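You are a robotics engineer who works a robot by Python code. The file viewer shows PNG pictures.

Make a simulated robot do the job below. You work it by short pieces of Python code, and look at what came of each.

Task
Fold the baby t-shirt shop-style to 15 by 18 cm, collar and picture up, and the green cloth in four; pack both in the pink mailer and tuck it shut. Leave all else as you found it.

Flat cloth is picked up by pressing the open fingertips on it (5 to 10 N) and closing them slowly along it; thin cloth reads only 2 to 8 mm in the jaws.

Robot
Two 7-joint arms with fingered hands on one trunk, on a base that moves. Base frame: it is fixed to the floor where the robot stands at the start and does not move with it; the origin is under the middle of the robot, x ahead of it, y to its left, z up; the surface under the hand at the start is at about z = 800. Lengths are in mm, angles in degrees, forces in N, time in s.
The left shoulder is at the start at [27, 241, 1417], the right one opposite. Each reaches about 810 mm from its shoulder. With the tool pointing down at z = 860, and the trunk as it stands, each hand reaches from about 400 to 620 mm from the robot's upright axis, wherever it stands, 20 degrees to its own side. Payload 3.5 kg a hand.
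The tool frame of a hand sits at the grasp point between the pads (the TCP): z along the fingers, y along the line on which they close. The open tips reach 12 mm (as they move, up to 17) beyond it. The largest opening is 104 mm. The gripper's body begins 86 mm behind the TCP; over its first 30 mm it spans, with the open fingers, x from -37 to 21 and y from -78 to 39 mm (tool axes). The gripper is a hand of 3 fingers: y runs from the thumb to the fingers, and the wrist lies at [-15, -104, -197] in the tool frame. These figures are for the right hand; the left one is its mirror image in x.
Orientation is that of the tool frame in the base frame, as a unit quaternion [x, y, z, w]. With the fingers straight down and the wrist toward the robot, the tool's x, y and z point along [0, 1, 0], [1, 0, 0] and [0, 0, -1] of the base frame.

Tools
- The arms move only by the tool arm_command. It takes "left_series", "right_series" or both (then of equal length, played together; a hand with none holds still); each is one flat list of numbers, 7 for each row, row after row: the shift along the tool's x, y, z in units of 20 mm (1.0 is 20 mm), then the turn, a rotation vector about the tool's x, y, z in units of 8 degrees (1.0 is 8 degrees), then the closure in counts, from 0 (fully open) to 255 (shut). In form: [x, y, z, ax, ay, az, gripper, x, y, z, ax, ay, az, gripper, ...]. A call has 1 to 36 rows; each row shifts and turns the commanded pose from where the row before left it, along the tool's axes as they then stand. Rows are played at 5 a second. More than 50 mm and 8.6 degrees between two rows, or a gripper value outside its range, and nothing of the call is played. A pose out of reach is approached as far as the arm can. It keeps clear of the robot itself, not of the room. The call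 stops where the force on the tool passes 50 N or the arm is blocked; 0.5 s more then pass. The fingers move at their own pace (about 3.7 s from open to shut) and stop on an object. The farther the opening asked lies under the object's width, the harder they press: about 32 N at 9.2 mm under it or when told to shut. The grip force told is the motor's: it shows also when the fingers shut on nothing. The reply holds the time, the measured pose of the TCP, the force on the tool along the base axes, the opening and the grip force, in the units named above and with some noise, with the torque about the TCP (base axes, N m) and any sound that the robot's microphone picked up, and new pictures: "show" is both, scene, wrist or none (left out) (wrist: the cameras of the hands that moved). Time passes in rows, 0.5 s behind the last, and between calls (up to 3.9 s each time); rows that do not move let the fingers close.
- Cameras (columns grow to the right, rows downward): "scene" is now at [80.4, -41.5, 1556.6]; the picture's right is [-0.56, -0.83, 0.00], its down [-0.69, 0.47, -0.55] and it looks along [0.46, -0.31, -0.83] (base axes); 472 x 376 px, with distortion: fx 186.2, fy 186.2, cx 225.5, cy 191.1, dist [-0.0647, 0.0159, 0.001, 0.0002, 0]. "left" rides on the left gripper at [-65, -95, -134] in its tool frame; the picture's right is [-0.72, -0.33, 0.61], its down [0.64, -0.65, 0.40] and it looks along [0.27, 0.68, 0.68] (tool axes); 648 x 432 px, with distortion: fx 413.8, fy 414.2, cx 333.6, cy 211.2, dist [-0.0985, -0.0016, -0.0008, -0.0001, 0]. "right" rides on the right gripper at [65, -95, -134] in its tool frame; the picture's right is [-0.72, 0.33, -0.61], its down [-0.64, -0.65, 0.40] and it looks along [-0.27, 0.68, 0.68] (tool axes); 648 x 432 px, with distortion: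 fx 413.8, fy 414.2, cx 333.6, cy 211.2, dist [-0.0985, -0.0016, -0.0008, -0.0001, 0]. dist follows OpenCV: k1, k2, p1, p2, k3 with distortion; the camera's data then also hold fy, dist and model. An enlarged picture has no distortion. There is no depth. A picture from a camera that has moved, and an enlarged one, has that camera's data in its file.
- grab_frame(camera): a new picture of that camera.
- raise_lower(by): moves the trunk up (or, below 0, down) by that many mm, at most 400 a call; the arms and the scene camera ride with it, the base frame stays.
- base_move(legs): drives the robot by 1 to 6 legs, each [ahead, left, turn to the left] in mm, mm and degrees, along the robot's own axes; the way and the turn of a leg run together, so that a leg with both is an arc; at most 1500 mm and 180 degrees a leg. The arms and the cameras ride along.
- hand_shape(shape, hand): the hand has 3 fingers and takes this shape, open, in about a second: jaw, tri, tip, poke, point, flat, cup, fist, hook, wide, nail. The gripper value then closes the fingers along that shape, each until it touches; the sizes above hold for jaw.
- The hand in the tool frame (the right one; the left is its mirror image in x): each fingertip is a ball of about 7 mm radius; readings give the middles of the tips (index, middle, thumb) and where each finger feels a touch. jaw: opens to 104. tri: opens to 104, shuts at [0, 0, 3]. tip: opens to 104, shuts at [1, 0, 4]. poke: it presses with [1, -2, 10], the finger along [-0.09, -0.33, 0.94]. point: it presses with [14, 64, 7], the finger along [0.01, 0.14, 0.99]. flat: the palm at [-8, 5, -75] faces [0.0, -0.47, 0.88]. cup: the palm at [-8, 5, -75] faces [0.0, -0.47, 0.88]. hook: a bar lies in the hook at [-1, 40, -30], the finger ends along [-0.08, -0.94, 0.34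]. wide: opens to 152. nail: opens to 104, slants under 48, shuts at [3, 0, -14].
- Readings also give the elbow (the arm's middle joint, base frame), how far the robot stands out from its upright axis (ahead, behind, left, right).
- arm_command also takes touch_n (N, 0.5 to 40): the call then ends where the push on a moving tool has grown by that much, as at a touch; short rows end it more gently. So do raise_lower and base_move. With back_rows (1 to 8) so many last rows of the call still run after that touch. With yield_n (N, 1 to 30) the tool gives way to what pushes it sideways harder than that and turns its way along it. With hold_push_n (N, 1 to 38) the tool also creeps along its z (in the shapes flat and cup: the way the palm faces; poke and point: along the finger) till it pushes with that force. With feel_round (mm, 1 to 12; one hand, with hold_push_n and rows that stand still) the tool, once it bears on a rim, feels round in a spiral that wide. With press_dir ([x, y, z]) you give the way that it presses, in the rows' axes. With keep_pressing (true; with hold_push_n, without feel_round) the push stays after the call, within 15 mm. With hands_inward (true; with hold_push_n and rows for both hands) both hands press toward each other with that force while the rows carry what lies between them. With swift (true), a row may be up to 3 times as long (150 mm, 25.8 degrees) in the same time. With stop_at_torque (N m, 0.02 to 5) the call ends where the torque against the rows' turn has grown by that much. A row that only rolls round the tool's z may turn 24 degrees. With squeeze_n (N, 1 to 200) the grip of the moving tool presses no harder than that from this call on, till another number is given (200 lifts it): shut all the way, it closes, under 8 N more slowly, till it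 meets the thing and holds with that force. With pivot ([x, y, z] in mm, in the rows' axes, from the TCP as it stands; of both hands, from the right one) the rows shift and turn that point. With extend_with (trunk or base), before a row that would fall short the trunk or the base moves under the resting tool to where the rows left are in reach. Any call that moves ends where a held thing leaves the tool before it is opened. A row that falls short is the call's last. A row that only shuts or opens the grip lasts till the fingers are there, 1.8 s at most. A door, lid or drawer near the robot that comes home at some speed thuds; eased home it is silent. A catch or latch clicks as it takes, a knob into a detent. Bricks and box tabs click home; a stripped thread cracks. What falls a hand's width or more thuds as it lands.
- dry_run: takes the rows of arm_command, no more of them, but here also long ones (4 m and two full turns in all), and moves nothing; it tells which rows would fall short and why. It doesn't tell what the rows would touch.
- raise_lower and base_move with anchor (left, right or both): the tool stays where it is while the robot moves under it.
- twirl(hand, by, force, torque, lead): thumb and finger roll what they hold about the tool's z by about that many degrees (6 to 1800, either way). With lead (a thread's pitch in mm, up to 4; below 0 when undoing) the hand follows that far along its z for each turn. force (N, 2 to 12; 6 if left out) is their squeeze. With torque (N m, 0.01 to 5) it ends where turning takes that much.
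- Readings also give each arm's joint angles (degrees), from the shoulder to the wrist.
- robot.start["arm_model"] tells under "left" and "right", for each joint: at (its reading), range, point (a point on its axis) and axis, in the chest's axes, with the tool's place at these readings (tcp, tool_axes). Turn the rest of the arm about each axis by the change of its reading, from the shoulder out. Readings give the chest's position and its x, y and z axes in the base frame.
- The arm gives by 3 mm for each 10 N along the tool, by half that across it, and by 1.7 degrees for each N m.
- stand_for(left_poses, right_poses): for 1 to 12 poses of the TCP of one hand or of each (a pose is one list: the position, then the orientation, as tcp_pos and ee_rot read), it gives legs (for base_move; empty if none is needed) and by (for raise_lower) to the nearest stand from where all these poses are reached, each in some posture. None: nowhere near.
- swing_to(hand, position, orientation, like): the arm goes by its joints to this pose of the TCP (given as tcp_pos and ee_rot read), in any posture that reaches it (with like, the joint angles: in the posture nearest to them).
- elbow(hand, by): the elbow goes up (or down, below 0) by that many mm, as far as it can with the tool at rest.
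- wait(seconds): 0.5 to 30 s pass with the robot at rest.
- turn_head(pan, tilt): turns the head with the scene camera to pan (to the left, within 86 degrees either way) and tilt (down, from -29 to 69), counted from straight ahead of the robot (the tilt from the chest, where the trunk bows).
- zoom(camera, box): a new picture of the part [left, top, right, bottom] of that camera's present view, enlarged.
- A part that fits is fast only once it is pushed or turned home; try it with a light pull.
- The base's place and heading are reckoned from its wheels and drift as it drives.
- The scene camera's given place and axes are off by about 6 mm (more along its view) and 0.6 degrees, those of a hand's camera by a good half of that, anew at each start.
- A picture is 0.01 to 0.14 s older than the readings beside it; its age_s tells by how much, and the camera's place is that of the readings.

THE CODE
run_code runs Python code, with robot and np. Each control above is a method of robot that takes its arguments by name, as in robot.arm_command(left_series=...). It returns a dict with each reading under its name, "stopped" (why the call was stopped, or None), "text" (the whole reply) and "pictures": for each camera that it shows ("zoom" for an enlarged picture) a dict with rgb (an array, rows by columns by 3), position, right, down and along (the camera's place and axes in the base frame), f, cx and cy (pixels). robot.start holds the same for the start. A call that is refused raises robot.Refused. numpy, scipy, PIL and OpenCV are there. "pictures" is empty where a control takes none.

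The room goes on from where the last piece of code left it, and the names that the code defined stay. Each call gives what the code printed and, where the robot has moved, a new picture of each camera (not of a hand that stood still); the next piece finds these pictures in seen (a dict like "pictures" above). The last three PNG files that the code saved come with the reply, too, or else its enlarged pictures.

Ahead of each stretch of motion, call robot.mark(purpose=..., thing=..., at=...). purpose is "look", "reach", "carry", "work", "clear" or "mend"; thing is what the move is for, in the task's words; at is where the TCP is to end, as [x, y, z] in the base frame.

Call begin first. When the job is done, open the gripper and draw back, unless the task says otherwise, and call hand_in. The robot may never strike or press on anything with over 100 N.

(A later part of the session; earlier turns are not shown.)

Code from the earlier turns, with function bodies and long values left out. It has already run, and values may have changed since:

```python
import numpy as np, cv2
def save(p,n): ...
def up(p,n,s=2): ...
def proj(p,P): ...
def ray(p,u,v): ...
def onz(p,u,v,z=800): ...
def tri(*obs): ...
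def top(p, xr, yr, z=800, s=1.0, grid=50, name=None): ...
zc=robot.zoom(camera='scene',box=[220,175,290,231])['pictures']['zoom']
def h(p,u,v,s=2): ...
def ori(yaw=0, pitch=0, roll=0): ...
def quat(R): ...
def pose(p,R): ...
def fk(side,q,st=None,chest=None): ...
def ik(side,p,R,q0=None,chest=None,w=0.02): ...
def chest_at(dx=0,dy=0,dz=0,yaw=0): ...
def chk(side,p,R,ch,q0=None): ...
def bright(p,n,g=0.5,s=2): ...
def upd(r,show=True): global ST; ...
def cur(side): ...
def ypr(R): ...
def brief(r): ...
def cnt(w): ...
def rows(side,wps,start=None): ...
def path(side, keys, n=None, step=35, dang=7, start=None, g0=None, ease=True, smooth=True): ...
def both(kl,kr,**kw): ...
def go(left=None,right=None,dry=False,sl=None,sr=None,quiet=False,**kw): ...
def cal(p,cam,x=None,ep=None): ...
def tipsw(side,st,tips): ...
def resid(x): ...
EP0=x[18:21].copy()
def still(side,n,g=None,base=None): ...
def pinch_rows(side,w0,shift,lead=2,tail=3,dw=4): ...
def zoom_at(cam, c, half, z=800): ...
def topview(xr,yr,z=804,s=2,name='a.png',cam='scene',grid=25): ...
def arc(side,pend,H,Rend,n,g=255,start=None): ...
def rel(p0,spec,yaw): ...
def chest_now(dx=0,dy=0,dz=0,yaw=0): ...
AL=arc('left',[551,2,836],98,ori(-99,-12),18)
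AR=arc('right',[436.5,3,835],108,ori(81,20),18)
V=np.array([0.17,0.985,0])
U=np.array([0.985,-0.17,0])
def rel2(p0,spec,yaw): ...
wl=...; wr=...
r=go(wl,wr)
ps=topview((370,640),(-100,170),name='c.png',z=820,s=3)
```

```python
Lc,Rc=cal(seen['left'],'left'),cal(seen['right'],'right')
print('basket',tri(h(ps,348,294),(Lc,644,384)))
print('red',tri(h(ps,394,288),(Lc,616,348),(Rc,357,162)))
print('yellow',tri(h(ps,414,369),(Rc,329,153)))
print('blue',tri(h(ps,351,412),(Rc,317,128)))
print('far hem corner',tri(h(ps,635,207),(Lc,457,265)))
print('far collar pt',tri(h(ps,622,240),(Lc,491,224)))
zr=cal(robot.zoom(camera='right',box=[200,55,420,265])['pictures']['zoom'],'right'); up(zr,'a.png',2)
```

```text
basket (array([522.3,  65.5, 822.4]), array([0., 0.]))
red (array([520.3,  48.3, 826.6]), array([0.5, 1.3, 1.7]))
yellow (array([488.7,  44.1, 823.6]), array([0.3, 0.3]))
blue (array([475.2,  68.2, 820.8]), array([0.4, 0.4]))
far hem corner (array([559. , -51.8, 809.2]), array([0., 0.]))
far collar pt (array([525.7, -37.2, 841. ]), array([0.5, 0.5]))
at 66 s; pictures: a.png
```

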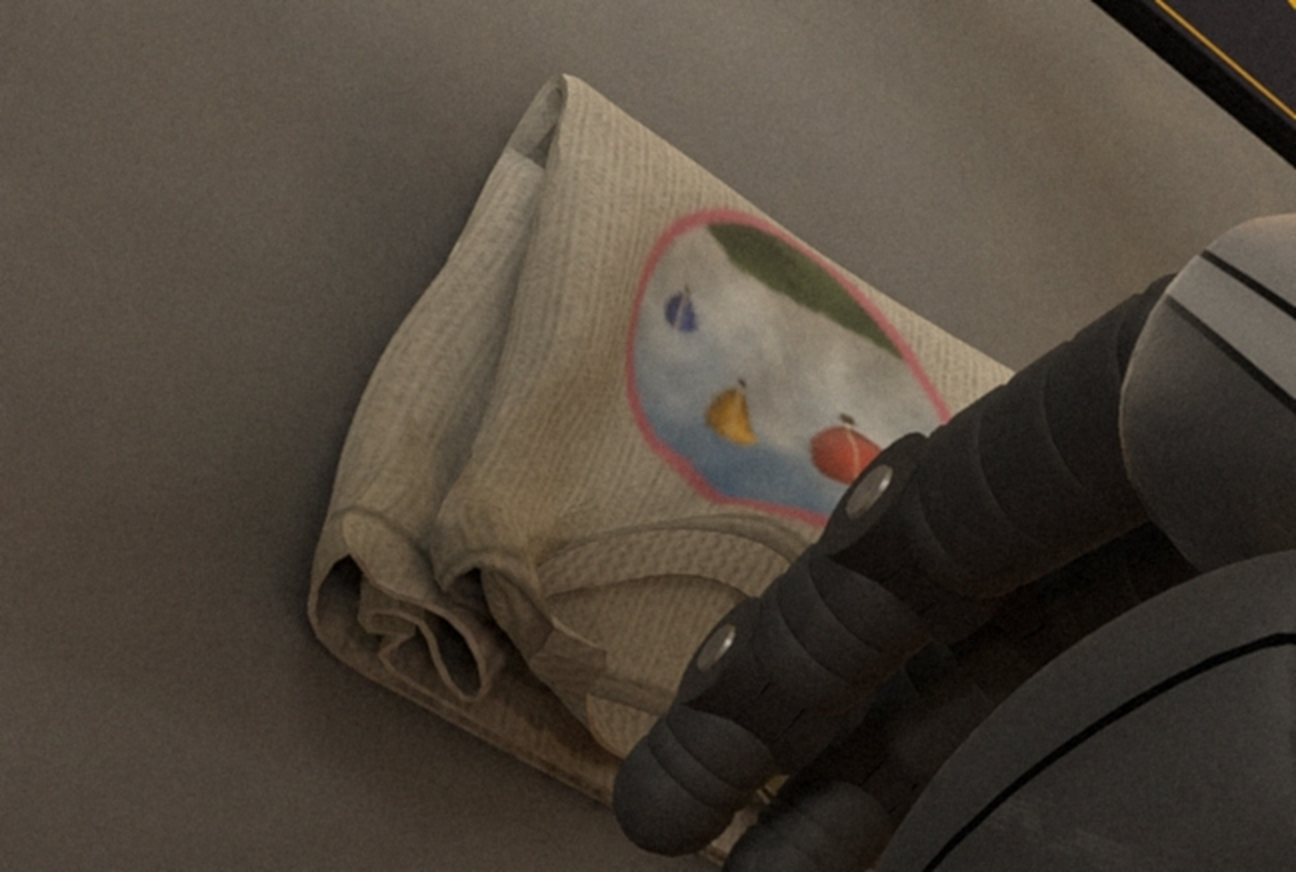

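```python
robot.mark(purpose='reach',thing='green cloth',at=[345,-395,940])
wl,wr=both([([480,195,935],ori(-30,0),cnt(30))],[([400,-60,940],ori(15,0),cnt(30))],step=40,dang=8)
d=go(wl,wr,dry=True)
if 'every row is in reach' in d['text']:
    r=go(wl,wr)
    r=upd(robot.base_move(legs=[[-50,-335,0]])); print(r['robot x, y, heading'])
    pc=topview((240,520),(-540,-220),name='c.png',z=815,s=3); up(pc,'a.png',2)
```

```text
right hand would fall short: row 6, 7, 8, 9, 10 (row 6: joint 4 at its end (1 is at the shoulder); short by 11.0 mm and 7.0 degrees; the last pose is in reach with the trunk moved by 100.0 mm; with extend_with the robot looks for a place from which the rows are in reach)
left fingertips at the last pose, as now bent (base frame): [[494.0, 179.0, 930.0], [503.0, 194.0, 930.0], [460.0, 205.0, 931.0]]
right fingertips at the last pose, as now bent (base frame): [[418.0, -49.0, 935.0], [424.0, -65.0, 935.0], [379.0, -65.0, 936.0]]
at 66 s; pictures: scene
```

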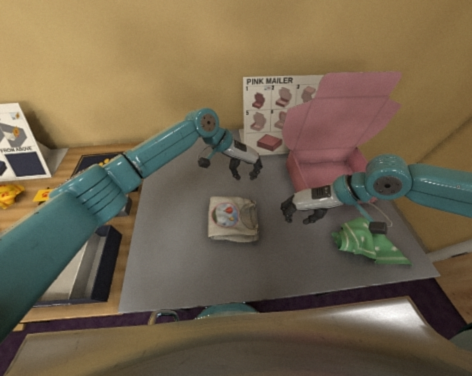

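```python
robot.mark(purpose='reach',thing='green cloth',at=[375,-465,1005])
r=upd(robot.raise_lower(by=90),False); print(r['chest position'],r['stopped'])
r=upd(robot.base_move(legs=[[-50,-335,0]])); print(r['robot x, y, heading'])
pc=topview((240,520),(-540,-220),name='c.png',z=815,s=3); up(pc,'a.png',2)
```

```text
[96.9, 82.6, 1316.2] None
t 70.2 stopped: None
  left [535.8, -352.5, 1004.1] ypr [-92.6, 4.2, -0.2] F [0.0, 0.1, -0.1] w 26.6 gf 0.1 q [61, -7, -44, 49, 68, -75, -56] elb [329.0, -75.0, 1175.0]
  right [369.4, -470.7, 1004.7] ypr [69.6, 0.1, 0.2] F [-0.2, 0.1, -0.3] w 27.9 gf 0.2 q [41, 69, -54, 125, 83, -53, -25] elb [149.0, -770.0, 1223.0]
[21.3, -255.6, -0.4]
at 70 s; pictures: scene, right, left, c.png, a.png
```

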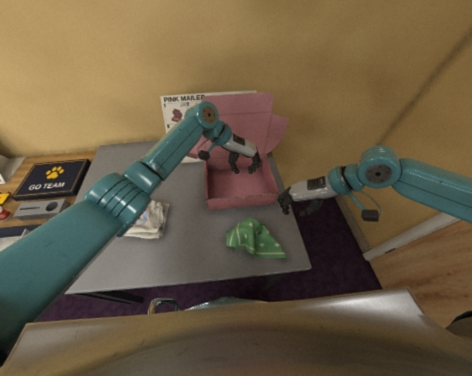

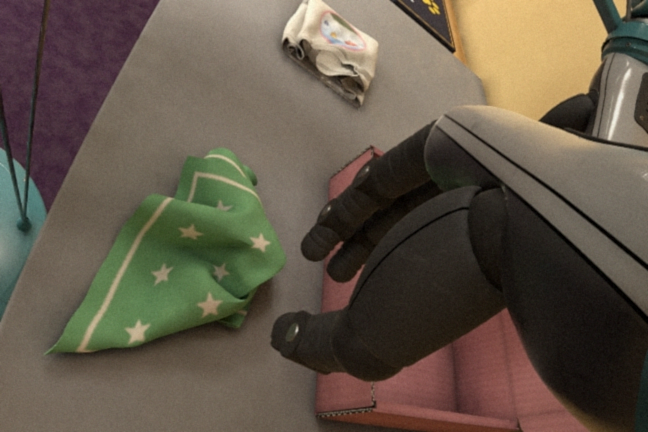

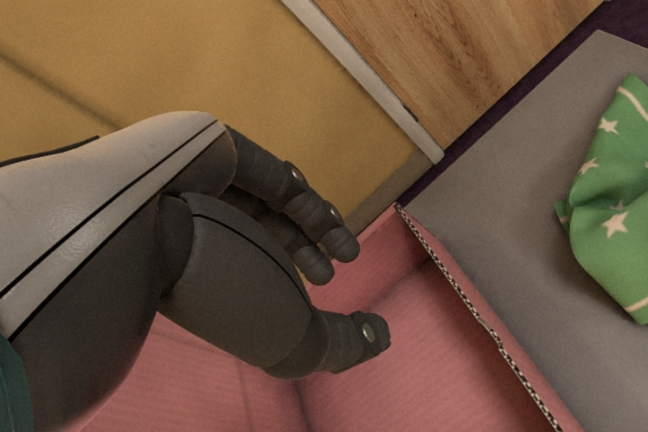

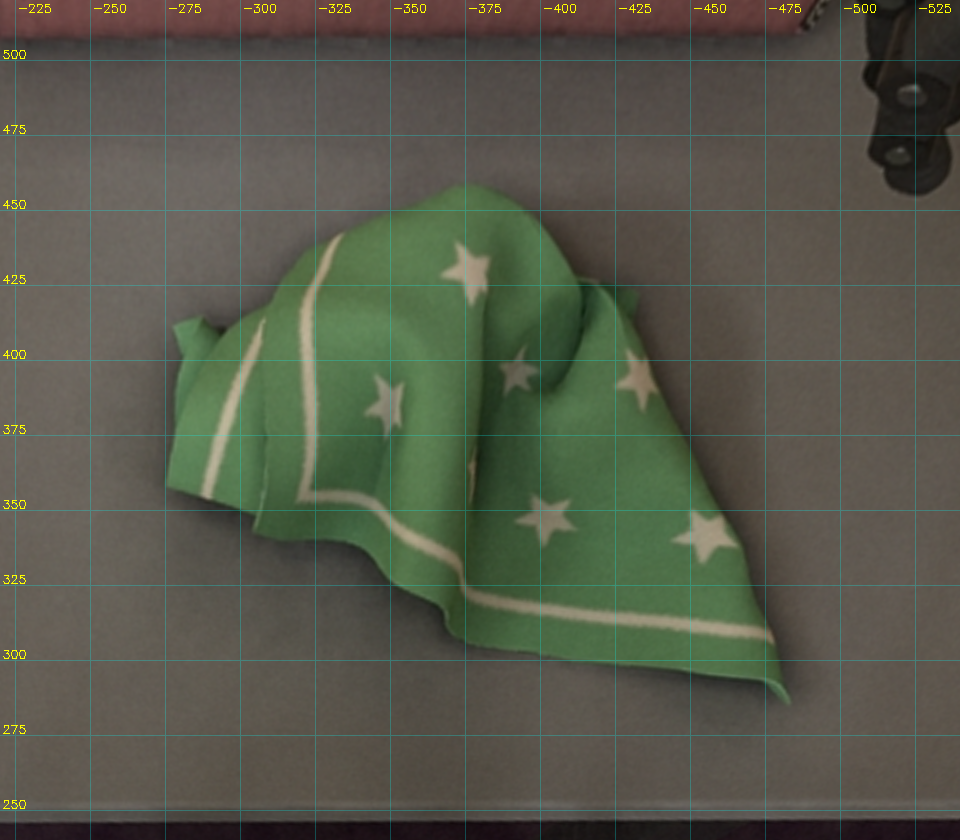

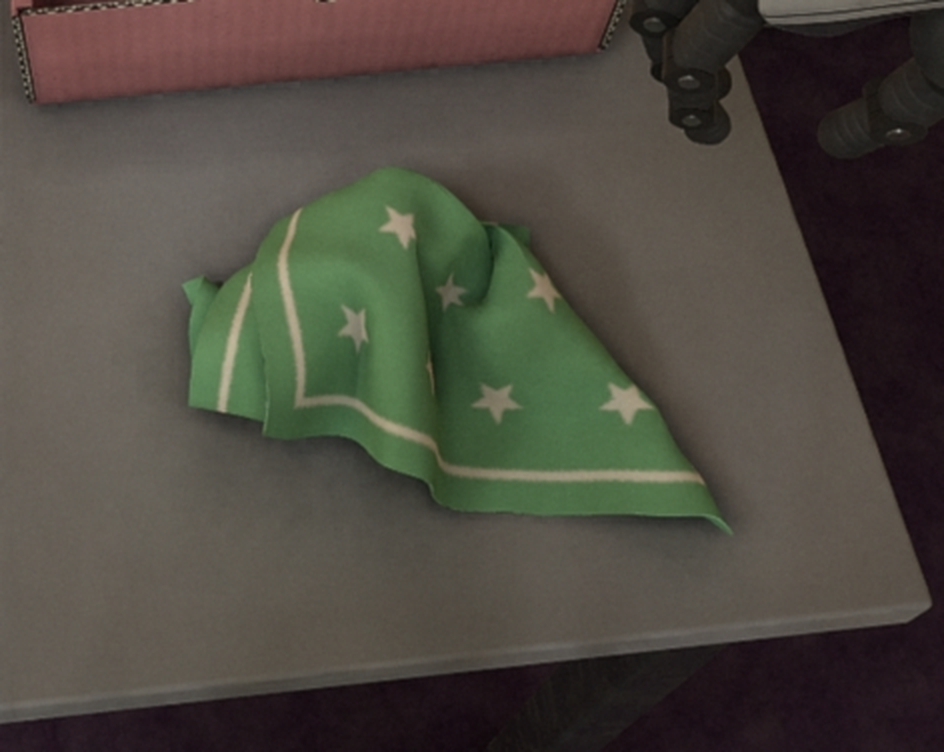

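```python
zr=cal(robot.zoom(camera='right',box=[30,130,330,370])['pictures']['zoom'],'right'); up(zr,'a.png',2)
zl_=cal(robot.zoom(camera='left',box=[500,60,648,340])['pictures']['zoom'],'left'); up(zl_,'b.png',1.5)
a=cal(robot.zoom(camera='scene',box=[215,212,265,260])['pictures']['zoom'],'scene'); up(a,'c.png',2); zcc=a
```

```text
at 70 s; pictures: a.png, b.png, c.png
```

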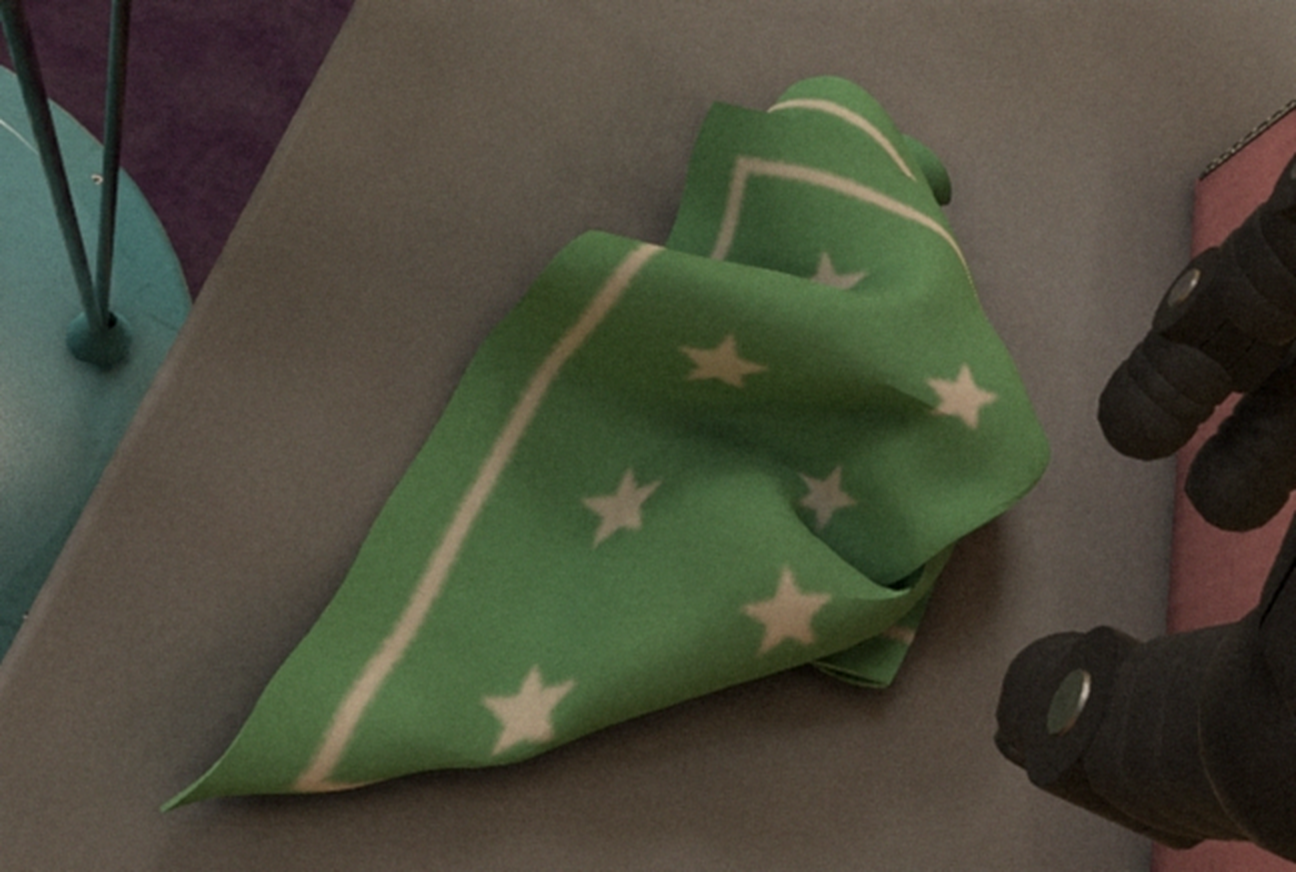

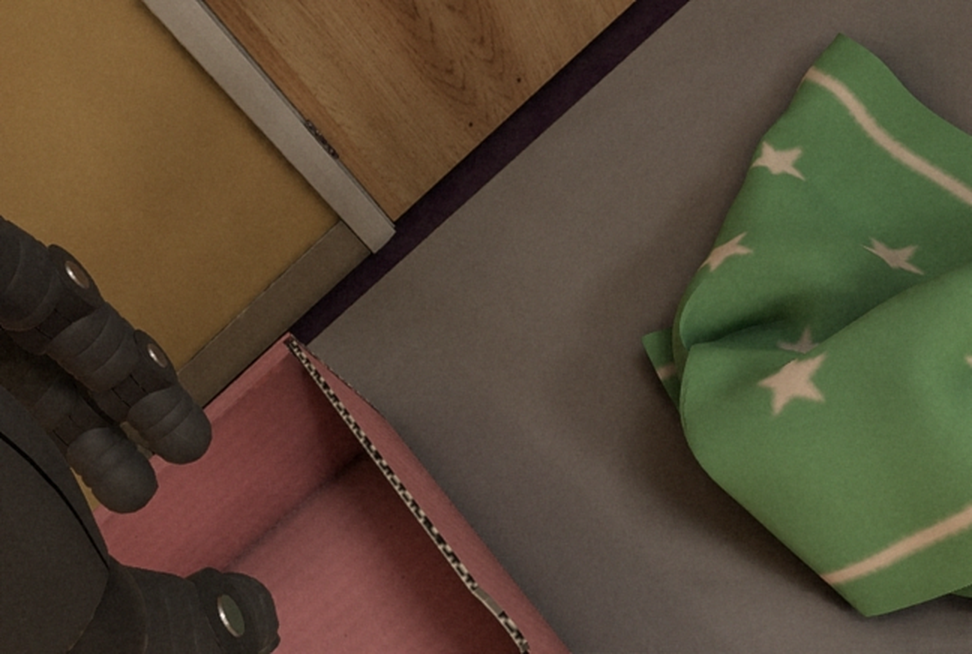

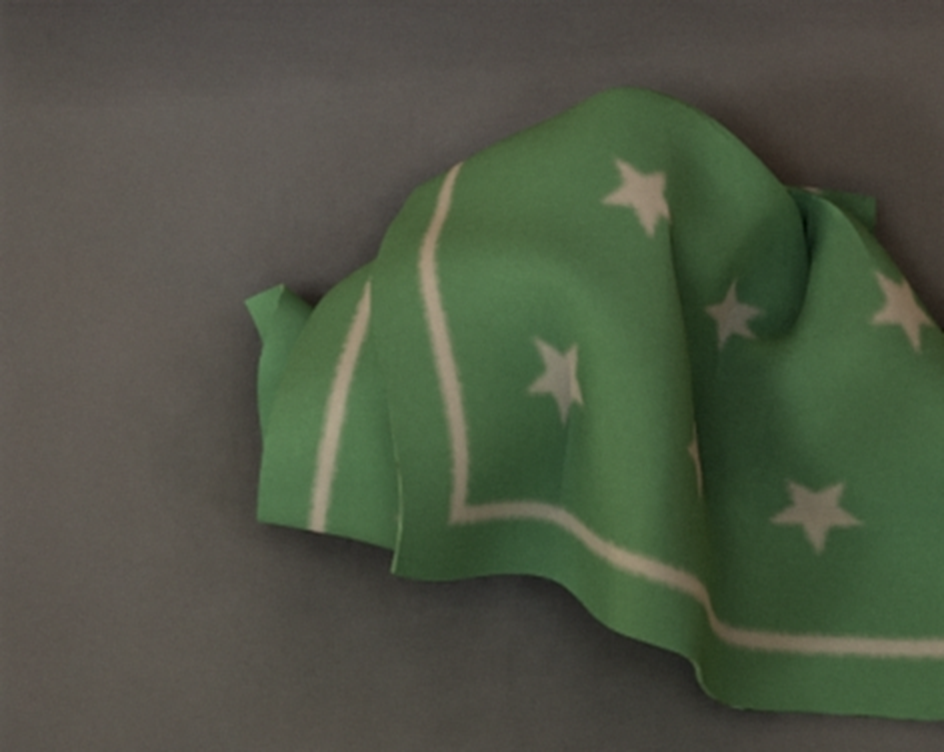

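```python
print('C1',tri(h(zcc,392,573),h(zr,715,102)))
print('C1 line',tri(h(zcc,456,517),h(zr,742,163)))
print('star2',tri(h(zcc,560,378),h(zr,828,280)))
print('star1',tri(h(zcc,640,195),h(zr,962,397),h(zl_,795,380,1.5)))
print('star4',tri(h(zcc,818,513),h(zr,622,506),h(zl_,895,257,1.5)))
print('star5',tri(h(pc,626,402),h(zr,530,710),h(zl_,780,160,1.5)))
print('C2',tri(h(pc,732,534),h(zr,163,808)))
print('C2 line',tri(h(pc,701,479),h(zr,308,785),h(zl_,812,72,1.5)))
print('C2 bend',tri(h(pc,712,517),h(zl_,841,35,1.5)))
print('arch top line',tri(h(zcc,680,580),h(zr,648,247)))
for v in (130,170,230): print('edge',onz(*h(zr,{130:703,170:690,230:672}[v],v),z=815))
```

```text
C1 (array([ 337.1, -303. ,  834.4]), array([0.6, 0.6]))
C1 line (array([ 347.7, -318.5,  835.5]), array([0.6, 0.6]))
star2 (array([ 375.1, -345.7,  841. ]), array([0.6, 0.6]))
star1 (array([ 411.3, -370. ,  853.1]), array([0.7, 1.4, 1.2]))
star4 (array([ 349.5, -404.4,  806.9]), array([0.3, 1.1, 1.3]))
star5 (array([ 341.8, -456.1,  814.1]), array([0.5, 1.5, 1.2]))
C2 (array([ 287.5, -485.9,  806.8]), array([0.1, 0.1]))
C2 line (array([ 307.6, -477.9,  813.5]), array([0.5, 1.4, 1.5]))
C2 bend (array([ 292.2, -476.8,  818.5]), array([0.9, 0.9]))
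arch top line (array([ 327.2, -362.3,  850. ]), array([3.2, 3.2]))
edge [ 340.55296807 -298.36847063  815.        ]
edge [ 340.49501619 -312.38594829  815.        ]
edge [ 340.76722322 -332.20834476  815.        ]
at 70 s; pictures: none, as the robot has not moved
```

```python
zcC=cal(zc,'scene',ep=EP0)
print('lower piece end',tri(h(zcc,259,520),h(zcC,218,578)), 'C1 old/new',tri(h(zcc,392,573),h(zcC,328,557)))
B1=np.array([.707,-.707,0]); C1=np.array([337,-303,0.])
RL=ori(-45,32); PL=C1+B1*18+[0,0,829]
B2=np.array([np.cos(np.radians(22)),np.sin(np.radians(22)),0]); C2=np.array([287.5,-486,0.])
RR=ori(22,0); PR=C2+B2*18+[0,0,812]
preL=PL-RL[:,2]*50-B1*4; preR=PR+[0,0,48]
wl,wr=both([([430,-290,960],ori(-65,15),cnt(34)),(preL,RL,cnt(38))],[([330,-478,930],ori(42,0),cnt(30)),(preR,RR,cnt(32))],step=32,dang=7)
print(len(wl),preL,preR)
d=go(wl+[(PL-RL[:,2]*25,RL,cnt(38)),(PL,RL,cnt(38))],wr+[(PR+[0,0,24],RR,cnt(32)),(PR,RR,cnt(32))],dry=True)
```

```text
lower piece end (array([ 362.8, -276.2,  802.6]), array([0.6, 0.6])) C1 old/new (array([ 340.7, -303.8,  823.5]), array([0.7, 0.7]))
11 [ 328.16252474 -294.16252474  871.40240481] [ 304.18930938 -479.25708132  860.        ]
every row is in reach
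left fingertips at the last pose, as now bent (base frame): [[359.0, -334.0, 837.0], [371.0, -322.0, 837.0], [337.0, -304.0, 815.0]]
right fingertips at the last pose, as now bent (base frame): [[321.0, -466.0, 808.0], [328.0, -482.0, 808.0], [284.0, -488.0, 809.0]]
at 70 s; pictures: scene
```

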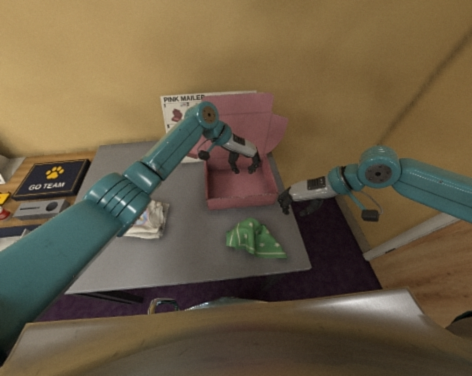

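```python
robot.mark(purpose='reach',thing='green cloth, two corners',at=[float(v) for v in PL])
r=go(wl,wr)
zl_=cal(robot.zoom(camera='left',box=[290,150,648,430])['pictures']['zoom'],'left'); up(zl_,'a.png',1.5)
zr2=cal(robot.zoom(camera='right',box=[100,150,400,430])['pictures']['zoom'],'right'); up(zr2,'b.png',1.5)
print(proj(zl_,[337,-303,834])*1.5,proj(zr2,[287.5,-486,807])*1.5)
```

```text
t 72.9 stopped: None
  left [328.3, -294.5, 872.1] ypr [-44.9, 32.1, -0.1] F [0.7, 0.9, -1.0] w 36.8 gf 0.0 q [-14, 14, -40, 110, 6, -18, -7] elb [-0.0, 42.0, 1025.0]
  right [304.2, -479.4, 859.7] ypr [22.2, -0.0, 0.0] F [-0.1, 0.0, -0.1] w 31.6 gf 0.0 q [0, 62, -51, 129, 3, -48, 52] elb [66.0, -751.0, 1152.0]
  > left joints allow a turn about the tool's z of: [110.0, -20.0]
  > right joints allow a turn about the tool's z of: [110.0, -270.0]
[313.15694754 379.24134305] [472.25775113 438.80124034]
at 73 s; pictures: scene, right, left, a.png, b.png
```

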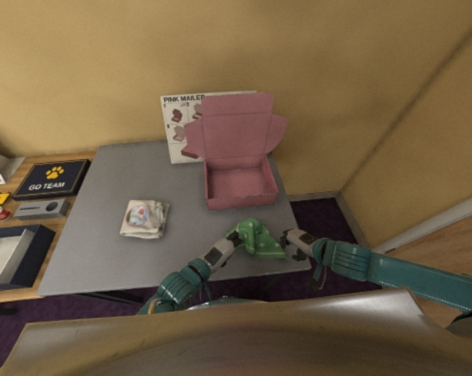

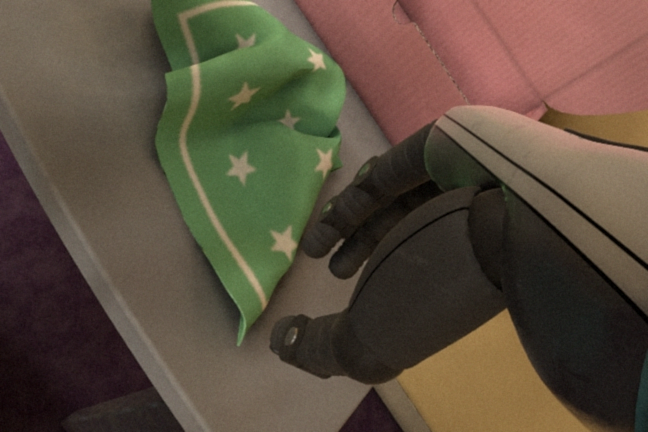

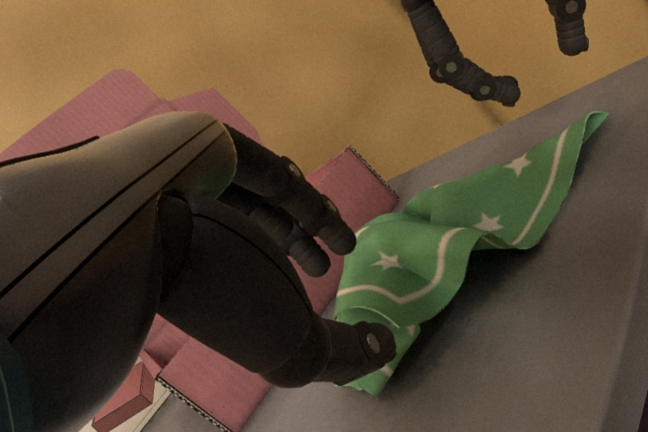

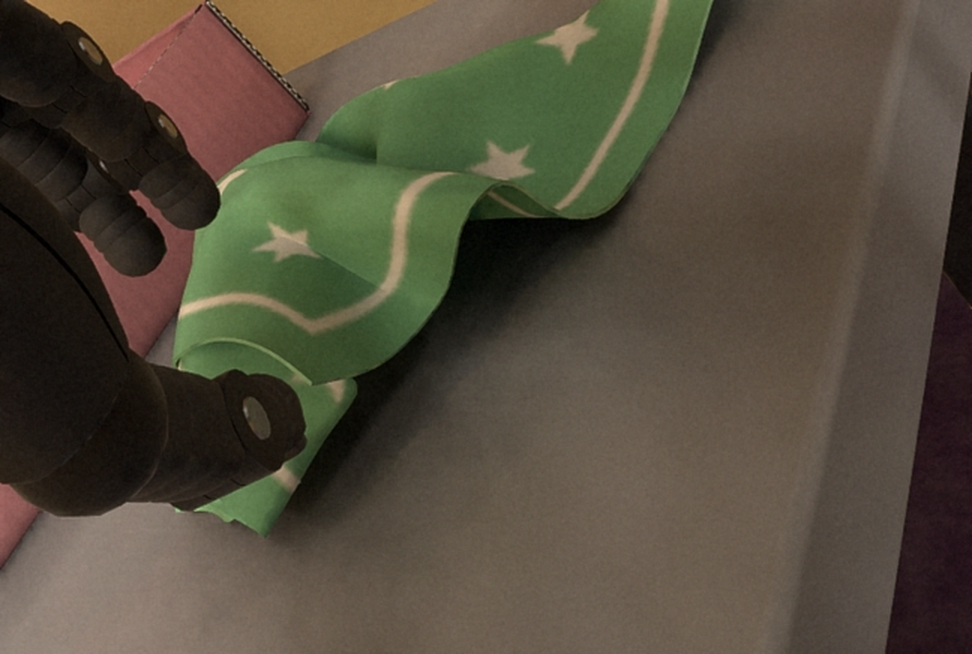

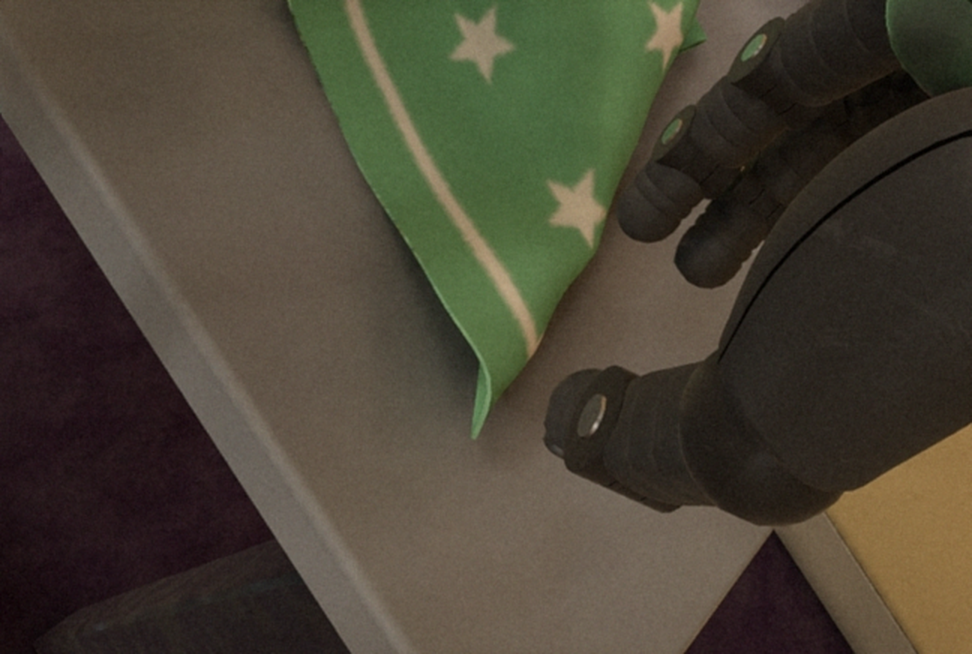

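```python
PL=C1+B1*16+[0,0,830]; RR=ori(30,0); PR=np.array([302,-476,816.])
wl,wr=both([(PL-RL[:,2]*20-B1*4,RL,cnt(38)),(PL-B1*3,RL,cnt(38)),(PL,RL,cnt(38))],[(PR,RR,cnt(31))],n=5)
r=go(wl,wr,quiet=True)
robot.mark(purpose='work',thing='green cloth, pinch corners',at=[float(v) for v in PL])
r=go(left=[(PL+[0,0,i*0.7],RL,cnt(w) if w>0 else 255) for i,w in enumerate([33,28,23,18,14,0,0,0])],squeeze_n=18)
print(r['left_fingertips'])
r=go(right=pinch_rows('right',31,12,lead=6,tail=4),hold_push_n=6,squeeze_n=18)
print(r['right_fingertips'])
a=robot.zoom(camera='left',box=[230,150,500,400])['pictures']['zoom']; up(a,'a.png',1.3)
a=robot.zoom(camera='right',box=[160,150,430,400])['pictures']['zoom']; up(a,'b.png',1.3)
```

```text
t 76.9 stopped: None
  left [349.3, -314.5, 834.6] ypr [-44.6, 31.9, -0.1] F [0.8, 0.9, -1.8] w 6.0 gf 17.9 q [-9, 10, -41, 97, 6, -12, -7] elb [25.0, 17.0, 1017.0]
  right [302.3, -476.4, 816.2] ypr [29.8, -0.1, -0.1] F [-0.3, 0.2, -0.1] w 31.6 gf 0.0 q [2, 59, -55, 119, 4, -38, 44] elb [71.0, -742.0, 1139.0]
  > left joints allow a turn about the tool's z of: [110.0, -10.0]
[[-7.4, 10.6, 4.1], [10.9, 5.0, 2.3], [-2.5, -4.1, 0.2]]
t 80.1 stopped: None
  left [348.8, -314.2, 834.7] ypr [-44.6, 32.1, -0.1] F [0.9, 0.9, -1.6] w 5.2 gf 17.9 q [-9, 10, -41, 97, 6, -12, -7] elb [25.0, 18.0, 1017.0]
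  right [313.3, -469.9, 811.5] ypr [29.7, 0.1, 0.1] F [-0.1, -0.2, 6.0] w 10.9 gf 18.0 q [4, 57, -56, 117, 6, -38, 42] elb [77.0, -734.9, 1131.0]
  > right joints allow a turn about the tool's z of: [120.0, -40.0]
[[5.2, 7.5, 1.7], [-11.7, 11.8, 2.7], [2.5, -6.4, 0.6]]
at 80 s; pictures: scene, right, left, a.png, b.png
```

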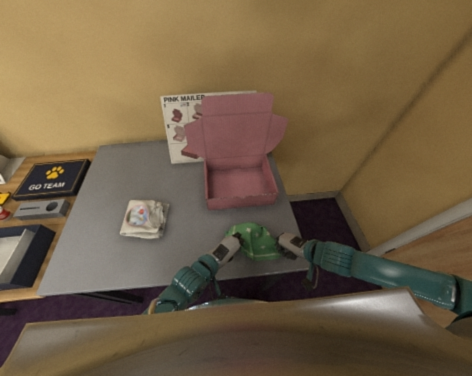

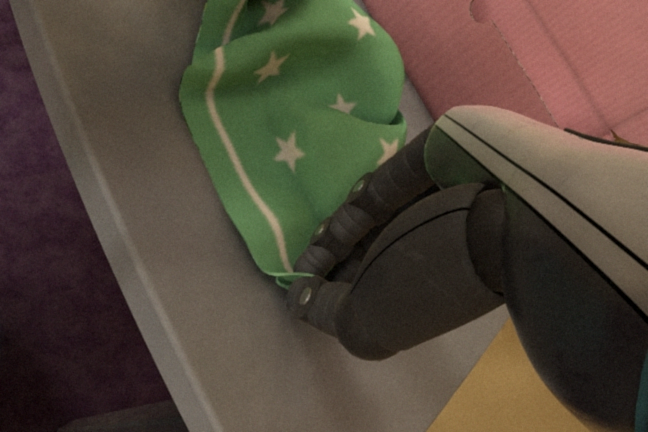

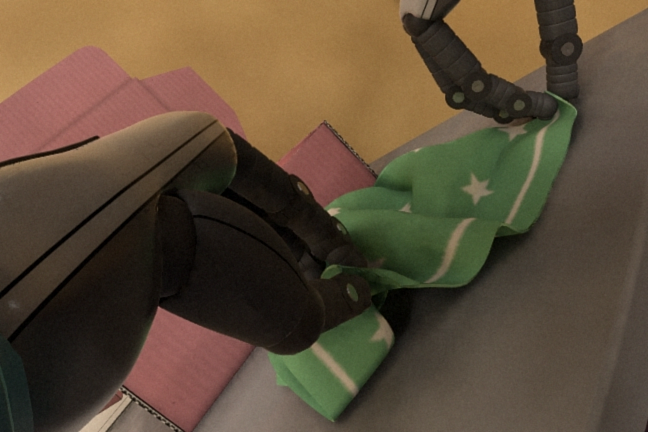

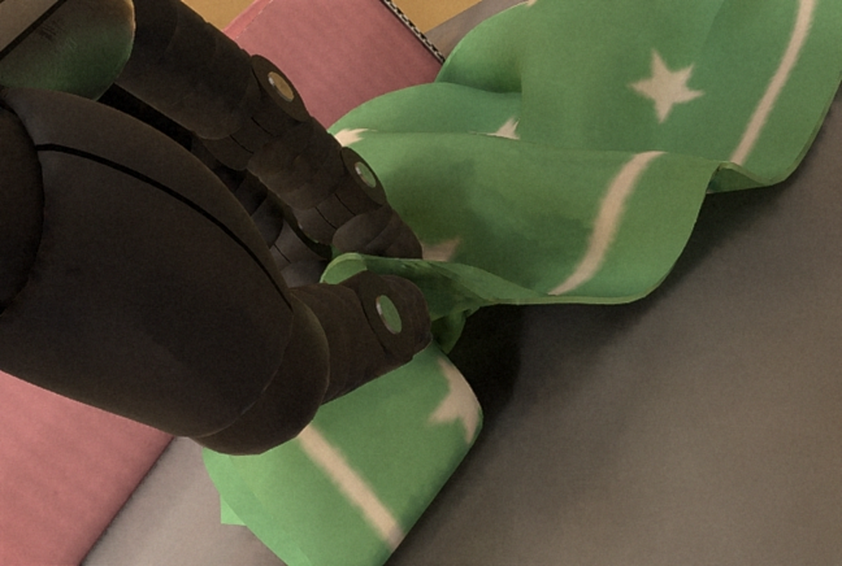

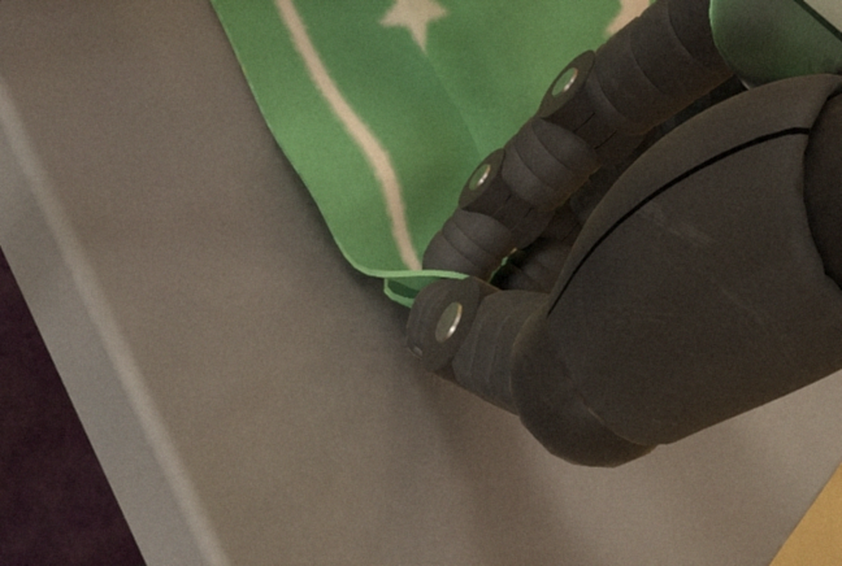

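```python
wl,wr=both([([360,-290,890],ori(-42,30),255),([385,-235,990],ori(-35,28),255),([390,-212,1062],ori(-30,28),255)],[([325,-458,880],ori(30,6),255),([370,-420,990],ori(30,20),255),([390,-402,1062],ori(30,28),255)],step=28)
d=go(wl,wr,dry=True)
if 'every row is in reach' in d['text']:
    robot.mark(purpose='work',thing='green cloth, lift and spread',at=[390,-212,1062])
    r=go(wl,wr)
    a=robot.zoom(camera='scene',box=[160,130,320,270])['pictures']['zoom']; up(a,'a.png',2)
```

```text
left hand would fall short: row 13 (row 13: joint 4 at its end (1 is at the shoulder); short by 3.0 mm and 0.0 degrees; the last pose is in reach with the trunk moved by 50.0 mm; with extend_with the robot looks for a place from which the rows are in reach)
right hand would fall short: row 11, 12, 13 (row 11: joint 4 at its end (1 is at the shoulder); short by 8.0 mm and 1.0 degrees; the last pose is in reach with the trunk moved by 50.0 mm; with extend_with the robot looks for a place from which the rows are in reach)
left fingertips at the last pose, as now bent (base frame): [[397.0, -223.0, 1063.0], [400.0, -206.0, 1063.0], [387.0, -212.0, 1060.0]]
right fingertips at the last pose, as now bent (base frame): [[393.0, -394.0, 1061.0], [405.0, -405.0, 1062.0], [384.0, -403.0, 1056.0]]
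at 80 s; pictures: scene
```

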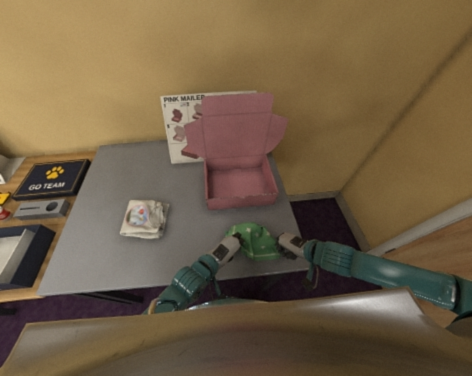

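```python
wl,wr=both([([365,-290,890],ori(-42,28),255),([405,-235,990],ori(-35,23),255),([420,-212,1062],ori(-30,20),255)],[([330,-458,880],ori(30,6),255),([395,-420,990],ori(30,16),255),([420,-402,1062],ori(30,20),255)],step=28)
d=go(wl,wr,dry=True)
if 'every row is in reach' in d['text']:
    robot.mark(purpose='work',thing='green cloth, lift and spread',at=[420,-212,1062])
    r=go(wl,wr)
    a=robot.zoom(camera='scene',box=[160,120,320,260])['pictures']['zoom']; up(a,'a.png',2)
```

```text
every row is in reach
left fingertips at the last pose, as now bent (base frame): [[427.0, -223.0, 1062.0], [431.0, -206.0, 1062.0], [417.0, -212.0, 1061.0]]
right fingertips at the last pose, as now bent (base frame): [[423.0, -394.0, 1059.0], [435.0, -405.0, 1060.0], [413.0, -403.0, 1057.0]]
t 83.2 stopped: None
  left [419.8, -213.3, 1062.9] ypr [-30.2, 19.8, 0.0] F [0.6, 0.4, -1.2] w 5.1 gf 18.1 q [12, 12, -32, 138, 7, -83, 12] elb [140.0, 29.0, 1024.0]
  right [419.3, -401.8, 1059.6] ypr [30.1, 20.0, -0.1] F [-0.3, -1.0, 0.7] w 3.4 gf 18.2 q [27, 56, -44, 141, 23, -58, 42] elb [149.0, -737.0, 1155.0]
  > left joints allow a turn about the tool's z of: [310.0, -30.0]
  > right joints allow a turn about the tool's z of: [10.0, -290.0]
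at 83 s; pictures: scene, right, left, a.png
```

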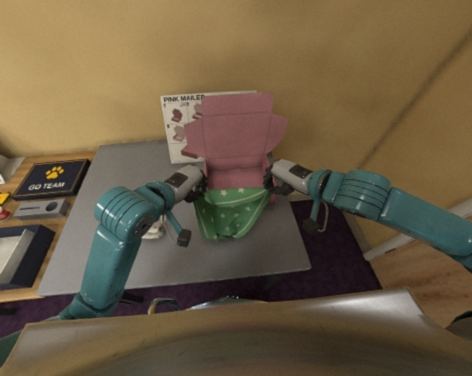

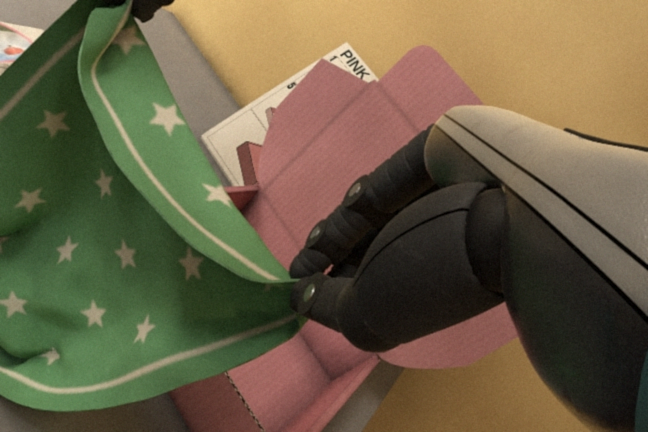

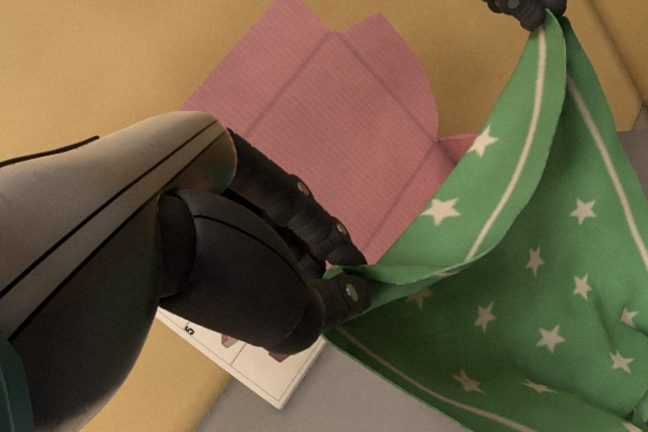

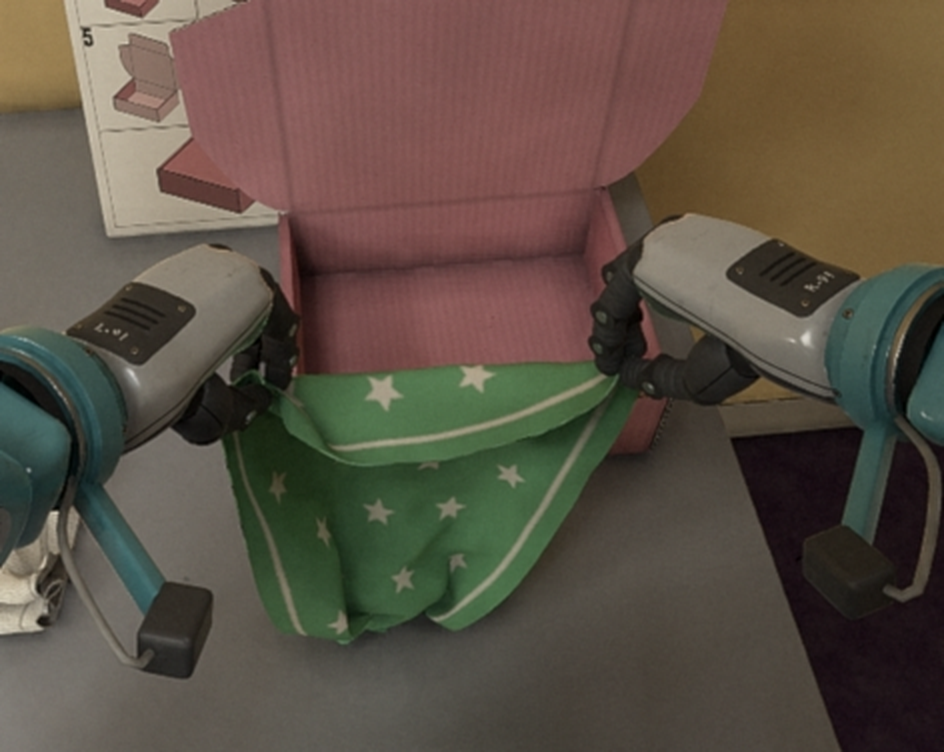

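```python
Lc,Rc=cal(seen['left'],'left'),cal(seen['right'],'right'); a=cal(a,'scene')
print('top star L',tri(h(a,382,392),(Rc,165,118),(Lc,441,211)),'top star R',tri(h(a,477,378),(Rc,216,193),(Lc,483,141)))
print('starR row2',tri(h(a,511,475),(Rc,191,263),(Lc,583,210)))
print('star r3',tri(h(a,458,562),(Rc,145,328),(Lc,628,317)),tri(h(a,402,579),(Rc,93,314),(Lc,621,361)))
print('star c',tri(h(a,449,509),(Rc,125,253),(Lc,581,286)),tri(h(a,378,511),(Rc,66,249),(Lc,550,339)))
b=cal(robot.zoom(camera='scene',box=[198,205,258,253])['pictures']['zoom'],'scene'); up(b,'a.png',2)
up(seen['right'],'b.png',1.6); up(seen['left'],'c.png',1.6)
```

```text
top star L (array([ 434.3, -276.8, 1031.2]), array([0.5, 0.3, 0.2])) top star R (array([ 439.7, -328.8, 1028.6]), array([0.5, 0.2, 0.4]))
starR row2 (array([ 420.8, -343.2,  971.8]), array([11.2, 24.4, 17.6]))
star r3 (array([ 429.9, -328.1,  866.6]), array([21.1, 44.4, 23.6])) (array([ 432.3, -294.9,  831.1]), array([18.3, 33.7, 16.2]))
star c (array([ 421. , -308.3,  933.9]), array([10.2, 20. , 14. ])) (array([ 435. , -271.2,  894.4]), array([0.7, 0.2, 0.6]))
at 84 s; pictures: a.png, b.png, c.png
```

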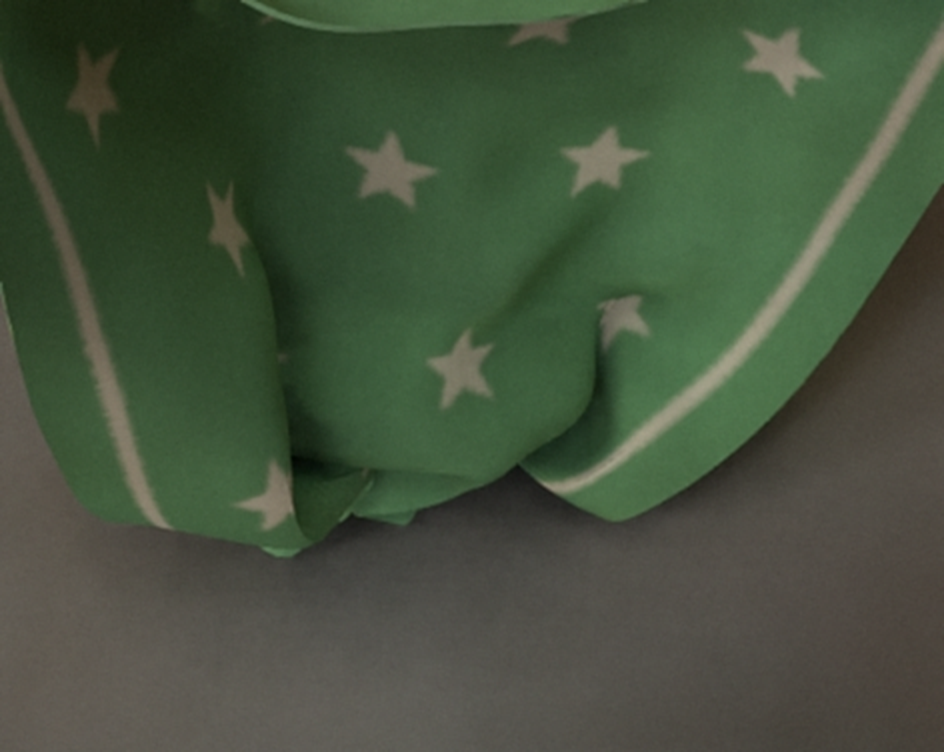

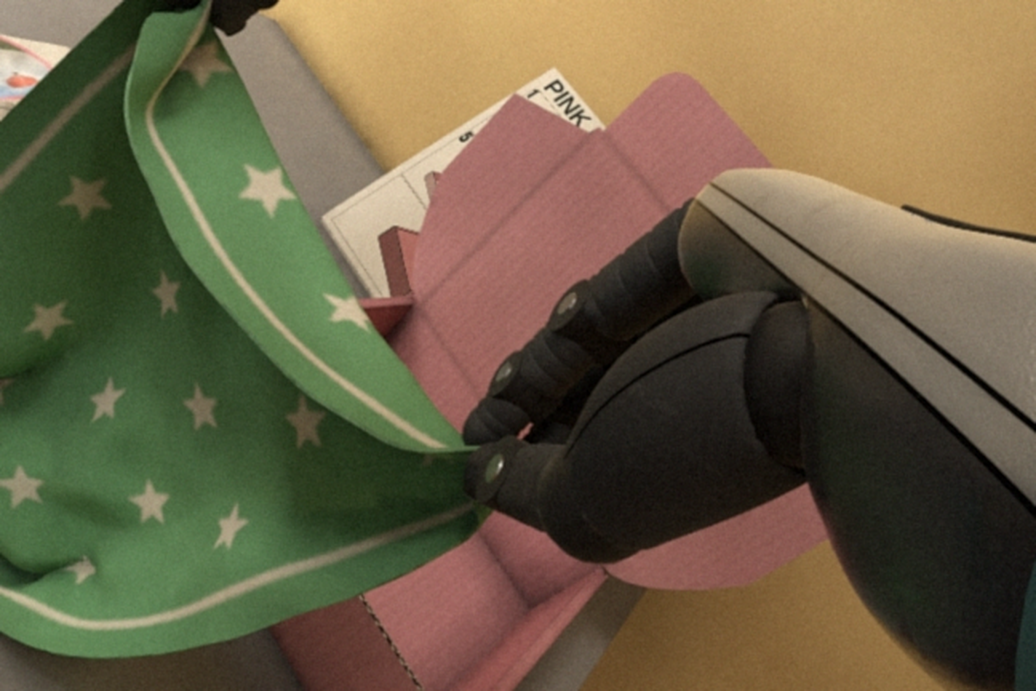

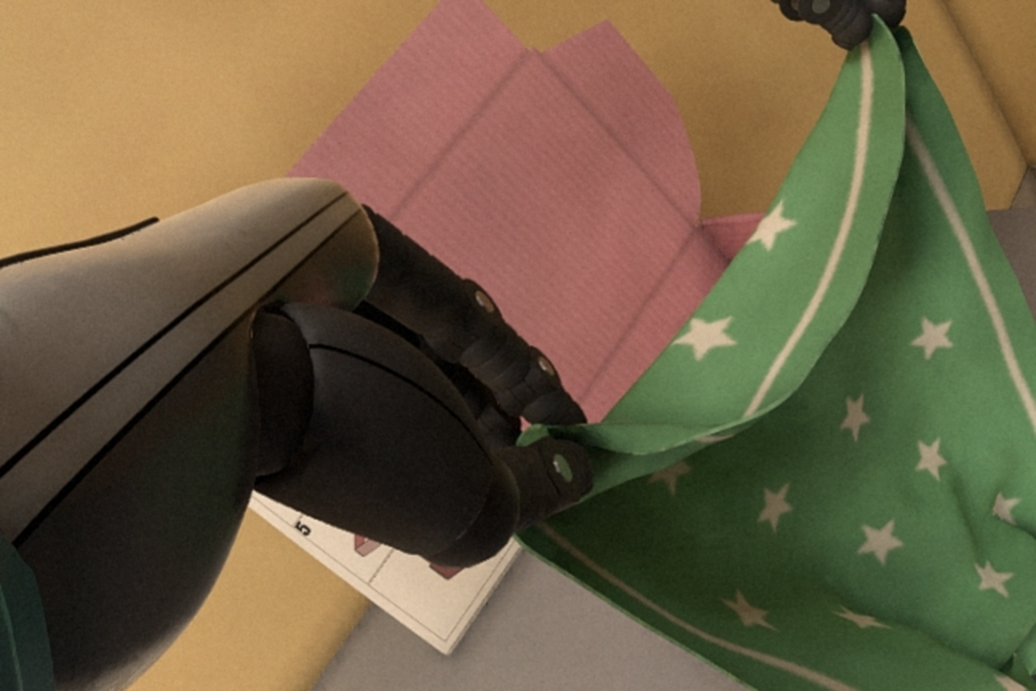

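```python
wl,wr=both([([422,-201,1062],ori(-24,20),255)],[([422,-412,1062],ori(24,20),255)],n=3)
r=go(wl,wr)
r=upd(robot.raise_lower(by=70))
a=cal(robot.zoom(camera='scene',box=[170,150,300,265])['pictures']['zoom'],'scene'); up(a,'a.png',2)
```

```text
t 84.5 stopped: None
  left [422.3, -201.9, 1061.8] ypr [-24.0, 20.4, 0.1] F [0.2, -1.4, -0.8] w 5.1 gf 18.2 q [13, 14, -35, 139, 0, -84, 19] elb [139.0, 39.0, 1025.0]
  right [421.4, -411.8, 1062.0] ypr [23.9, 20.0, 0.3] F [-0.1, 0.6, 0.8] w 3.4 gf 18.1 q [25, 55, -42, 143, 19, -64, 47] elb [148.0, -733.0, 1147.0]
  > left joints allow a turn about the tool's z of: [320.0, -30.0]
  > right joints allow a turn about the tool's z of: [0.0, -290.0]
t 86.0 stopped: None
  left [422.5, -201.4, 1130.3] ypr [-24.1, 20.2, 0.1] F [0.5, -1.7, -0.9] w 5.1 gf 17.9 q [10, 10, -32, 137, 1, -82, 15] elb [125.0, 24.0, 1093.0]
  right [422.1, -411.5, 1130.4] ypr [23.9, 19.9, 0.0] F [-0.1, 0.4, 1.3] w 3.4 gf 18.4 q [17, 47, -33, 141, 21, -66, 36] elb [127.0, -708.0, 1184.0]
at 86 s; pictures: scene, right, left, a.png
```

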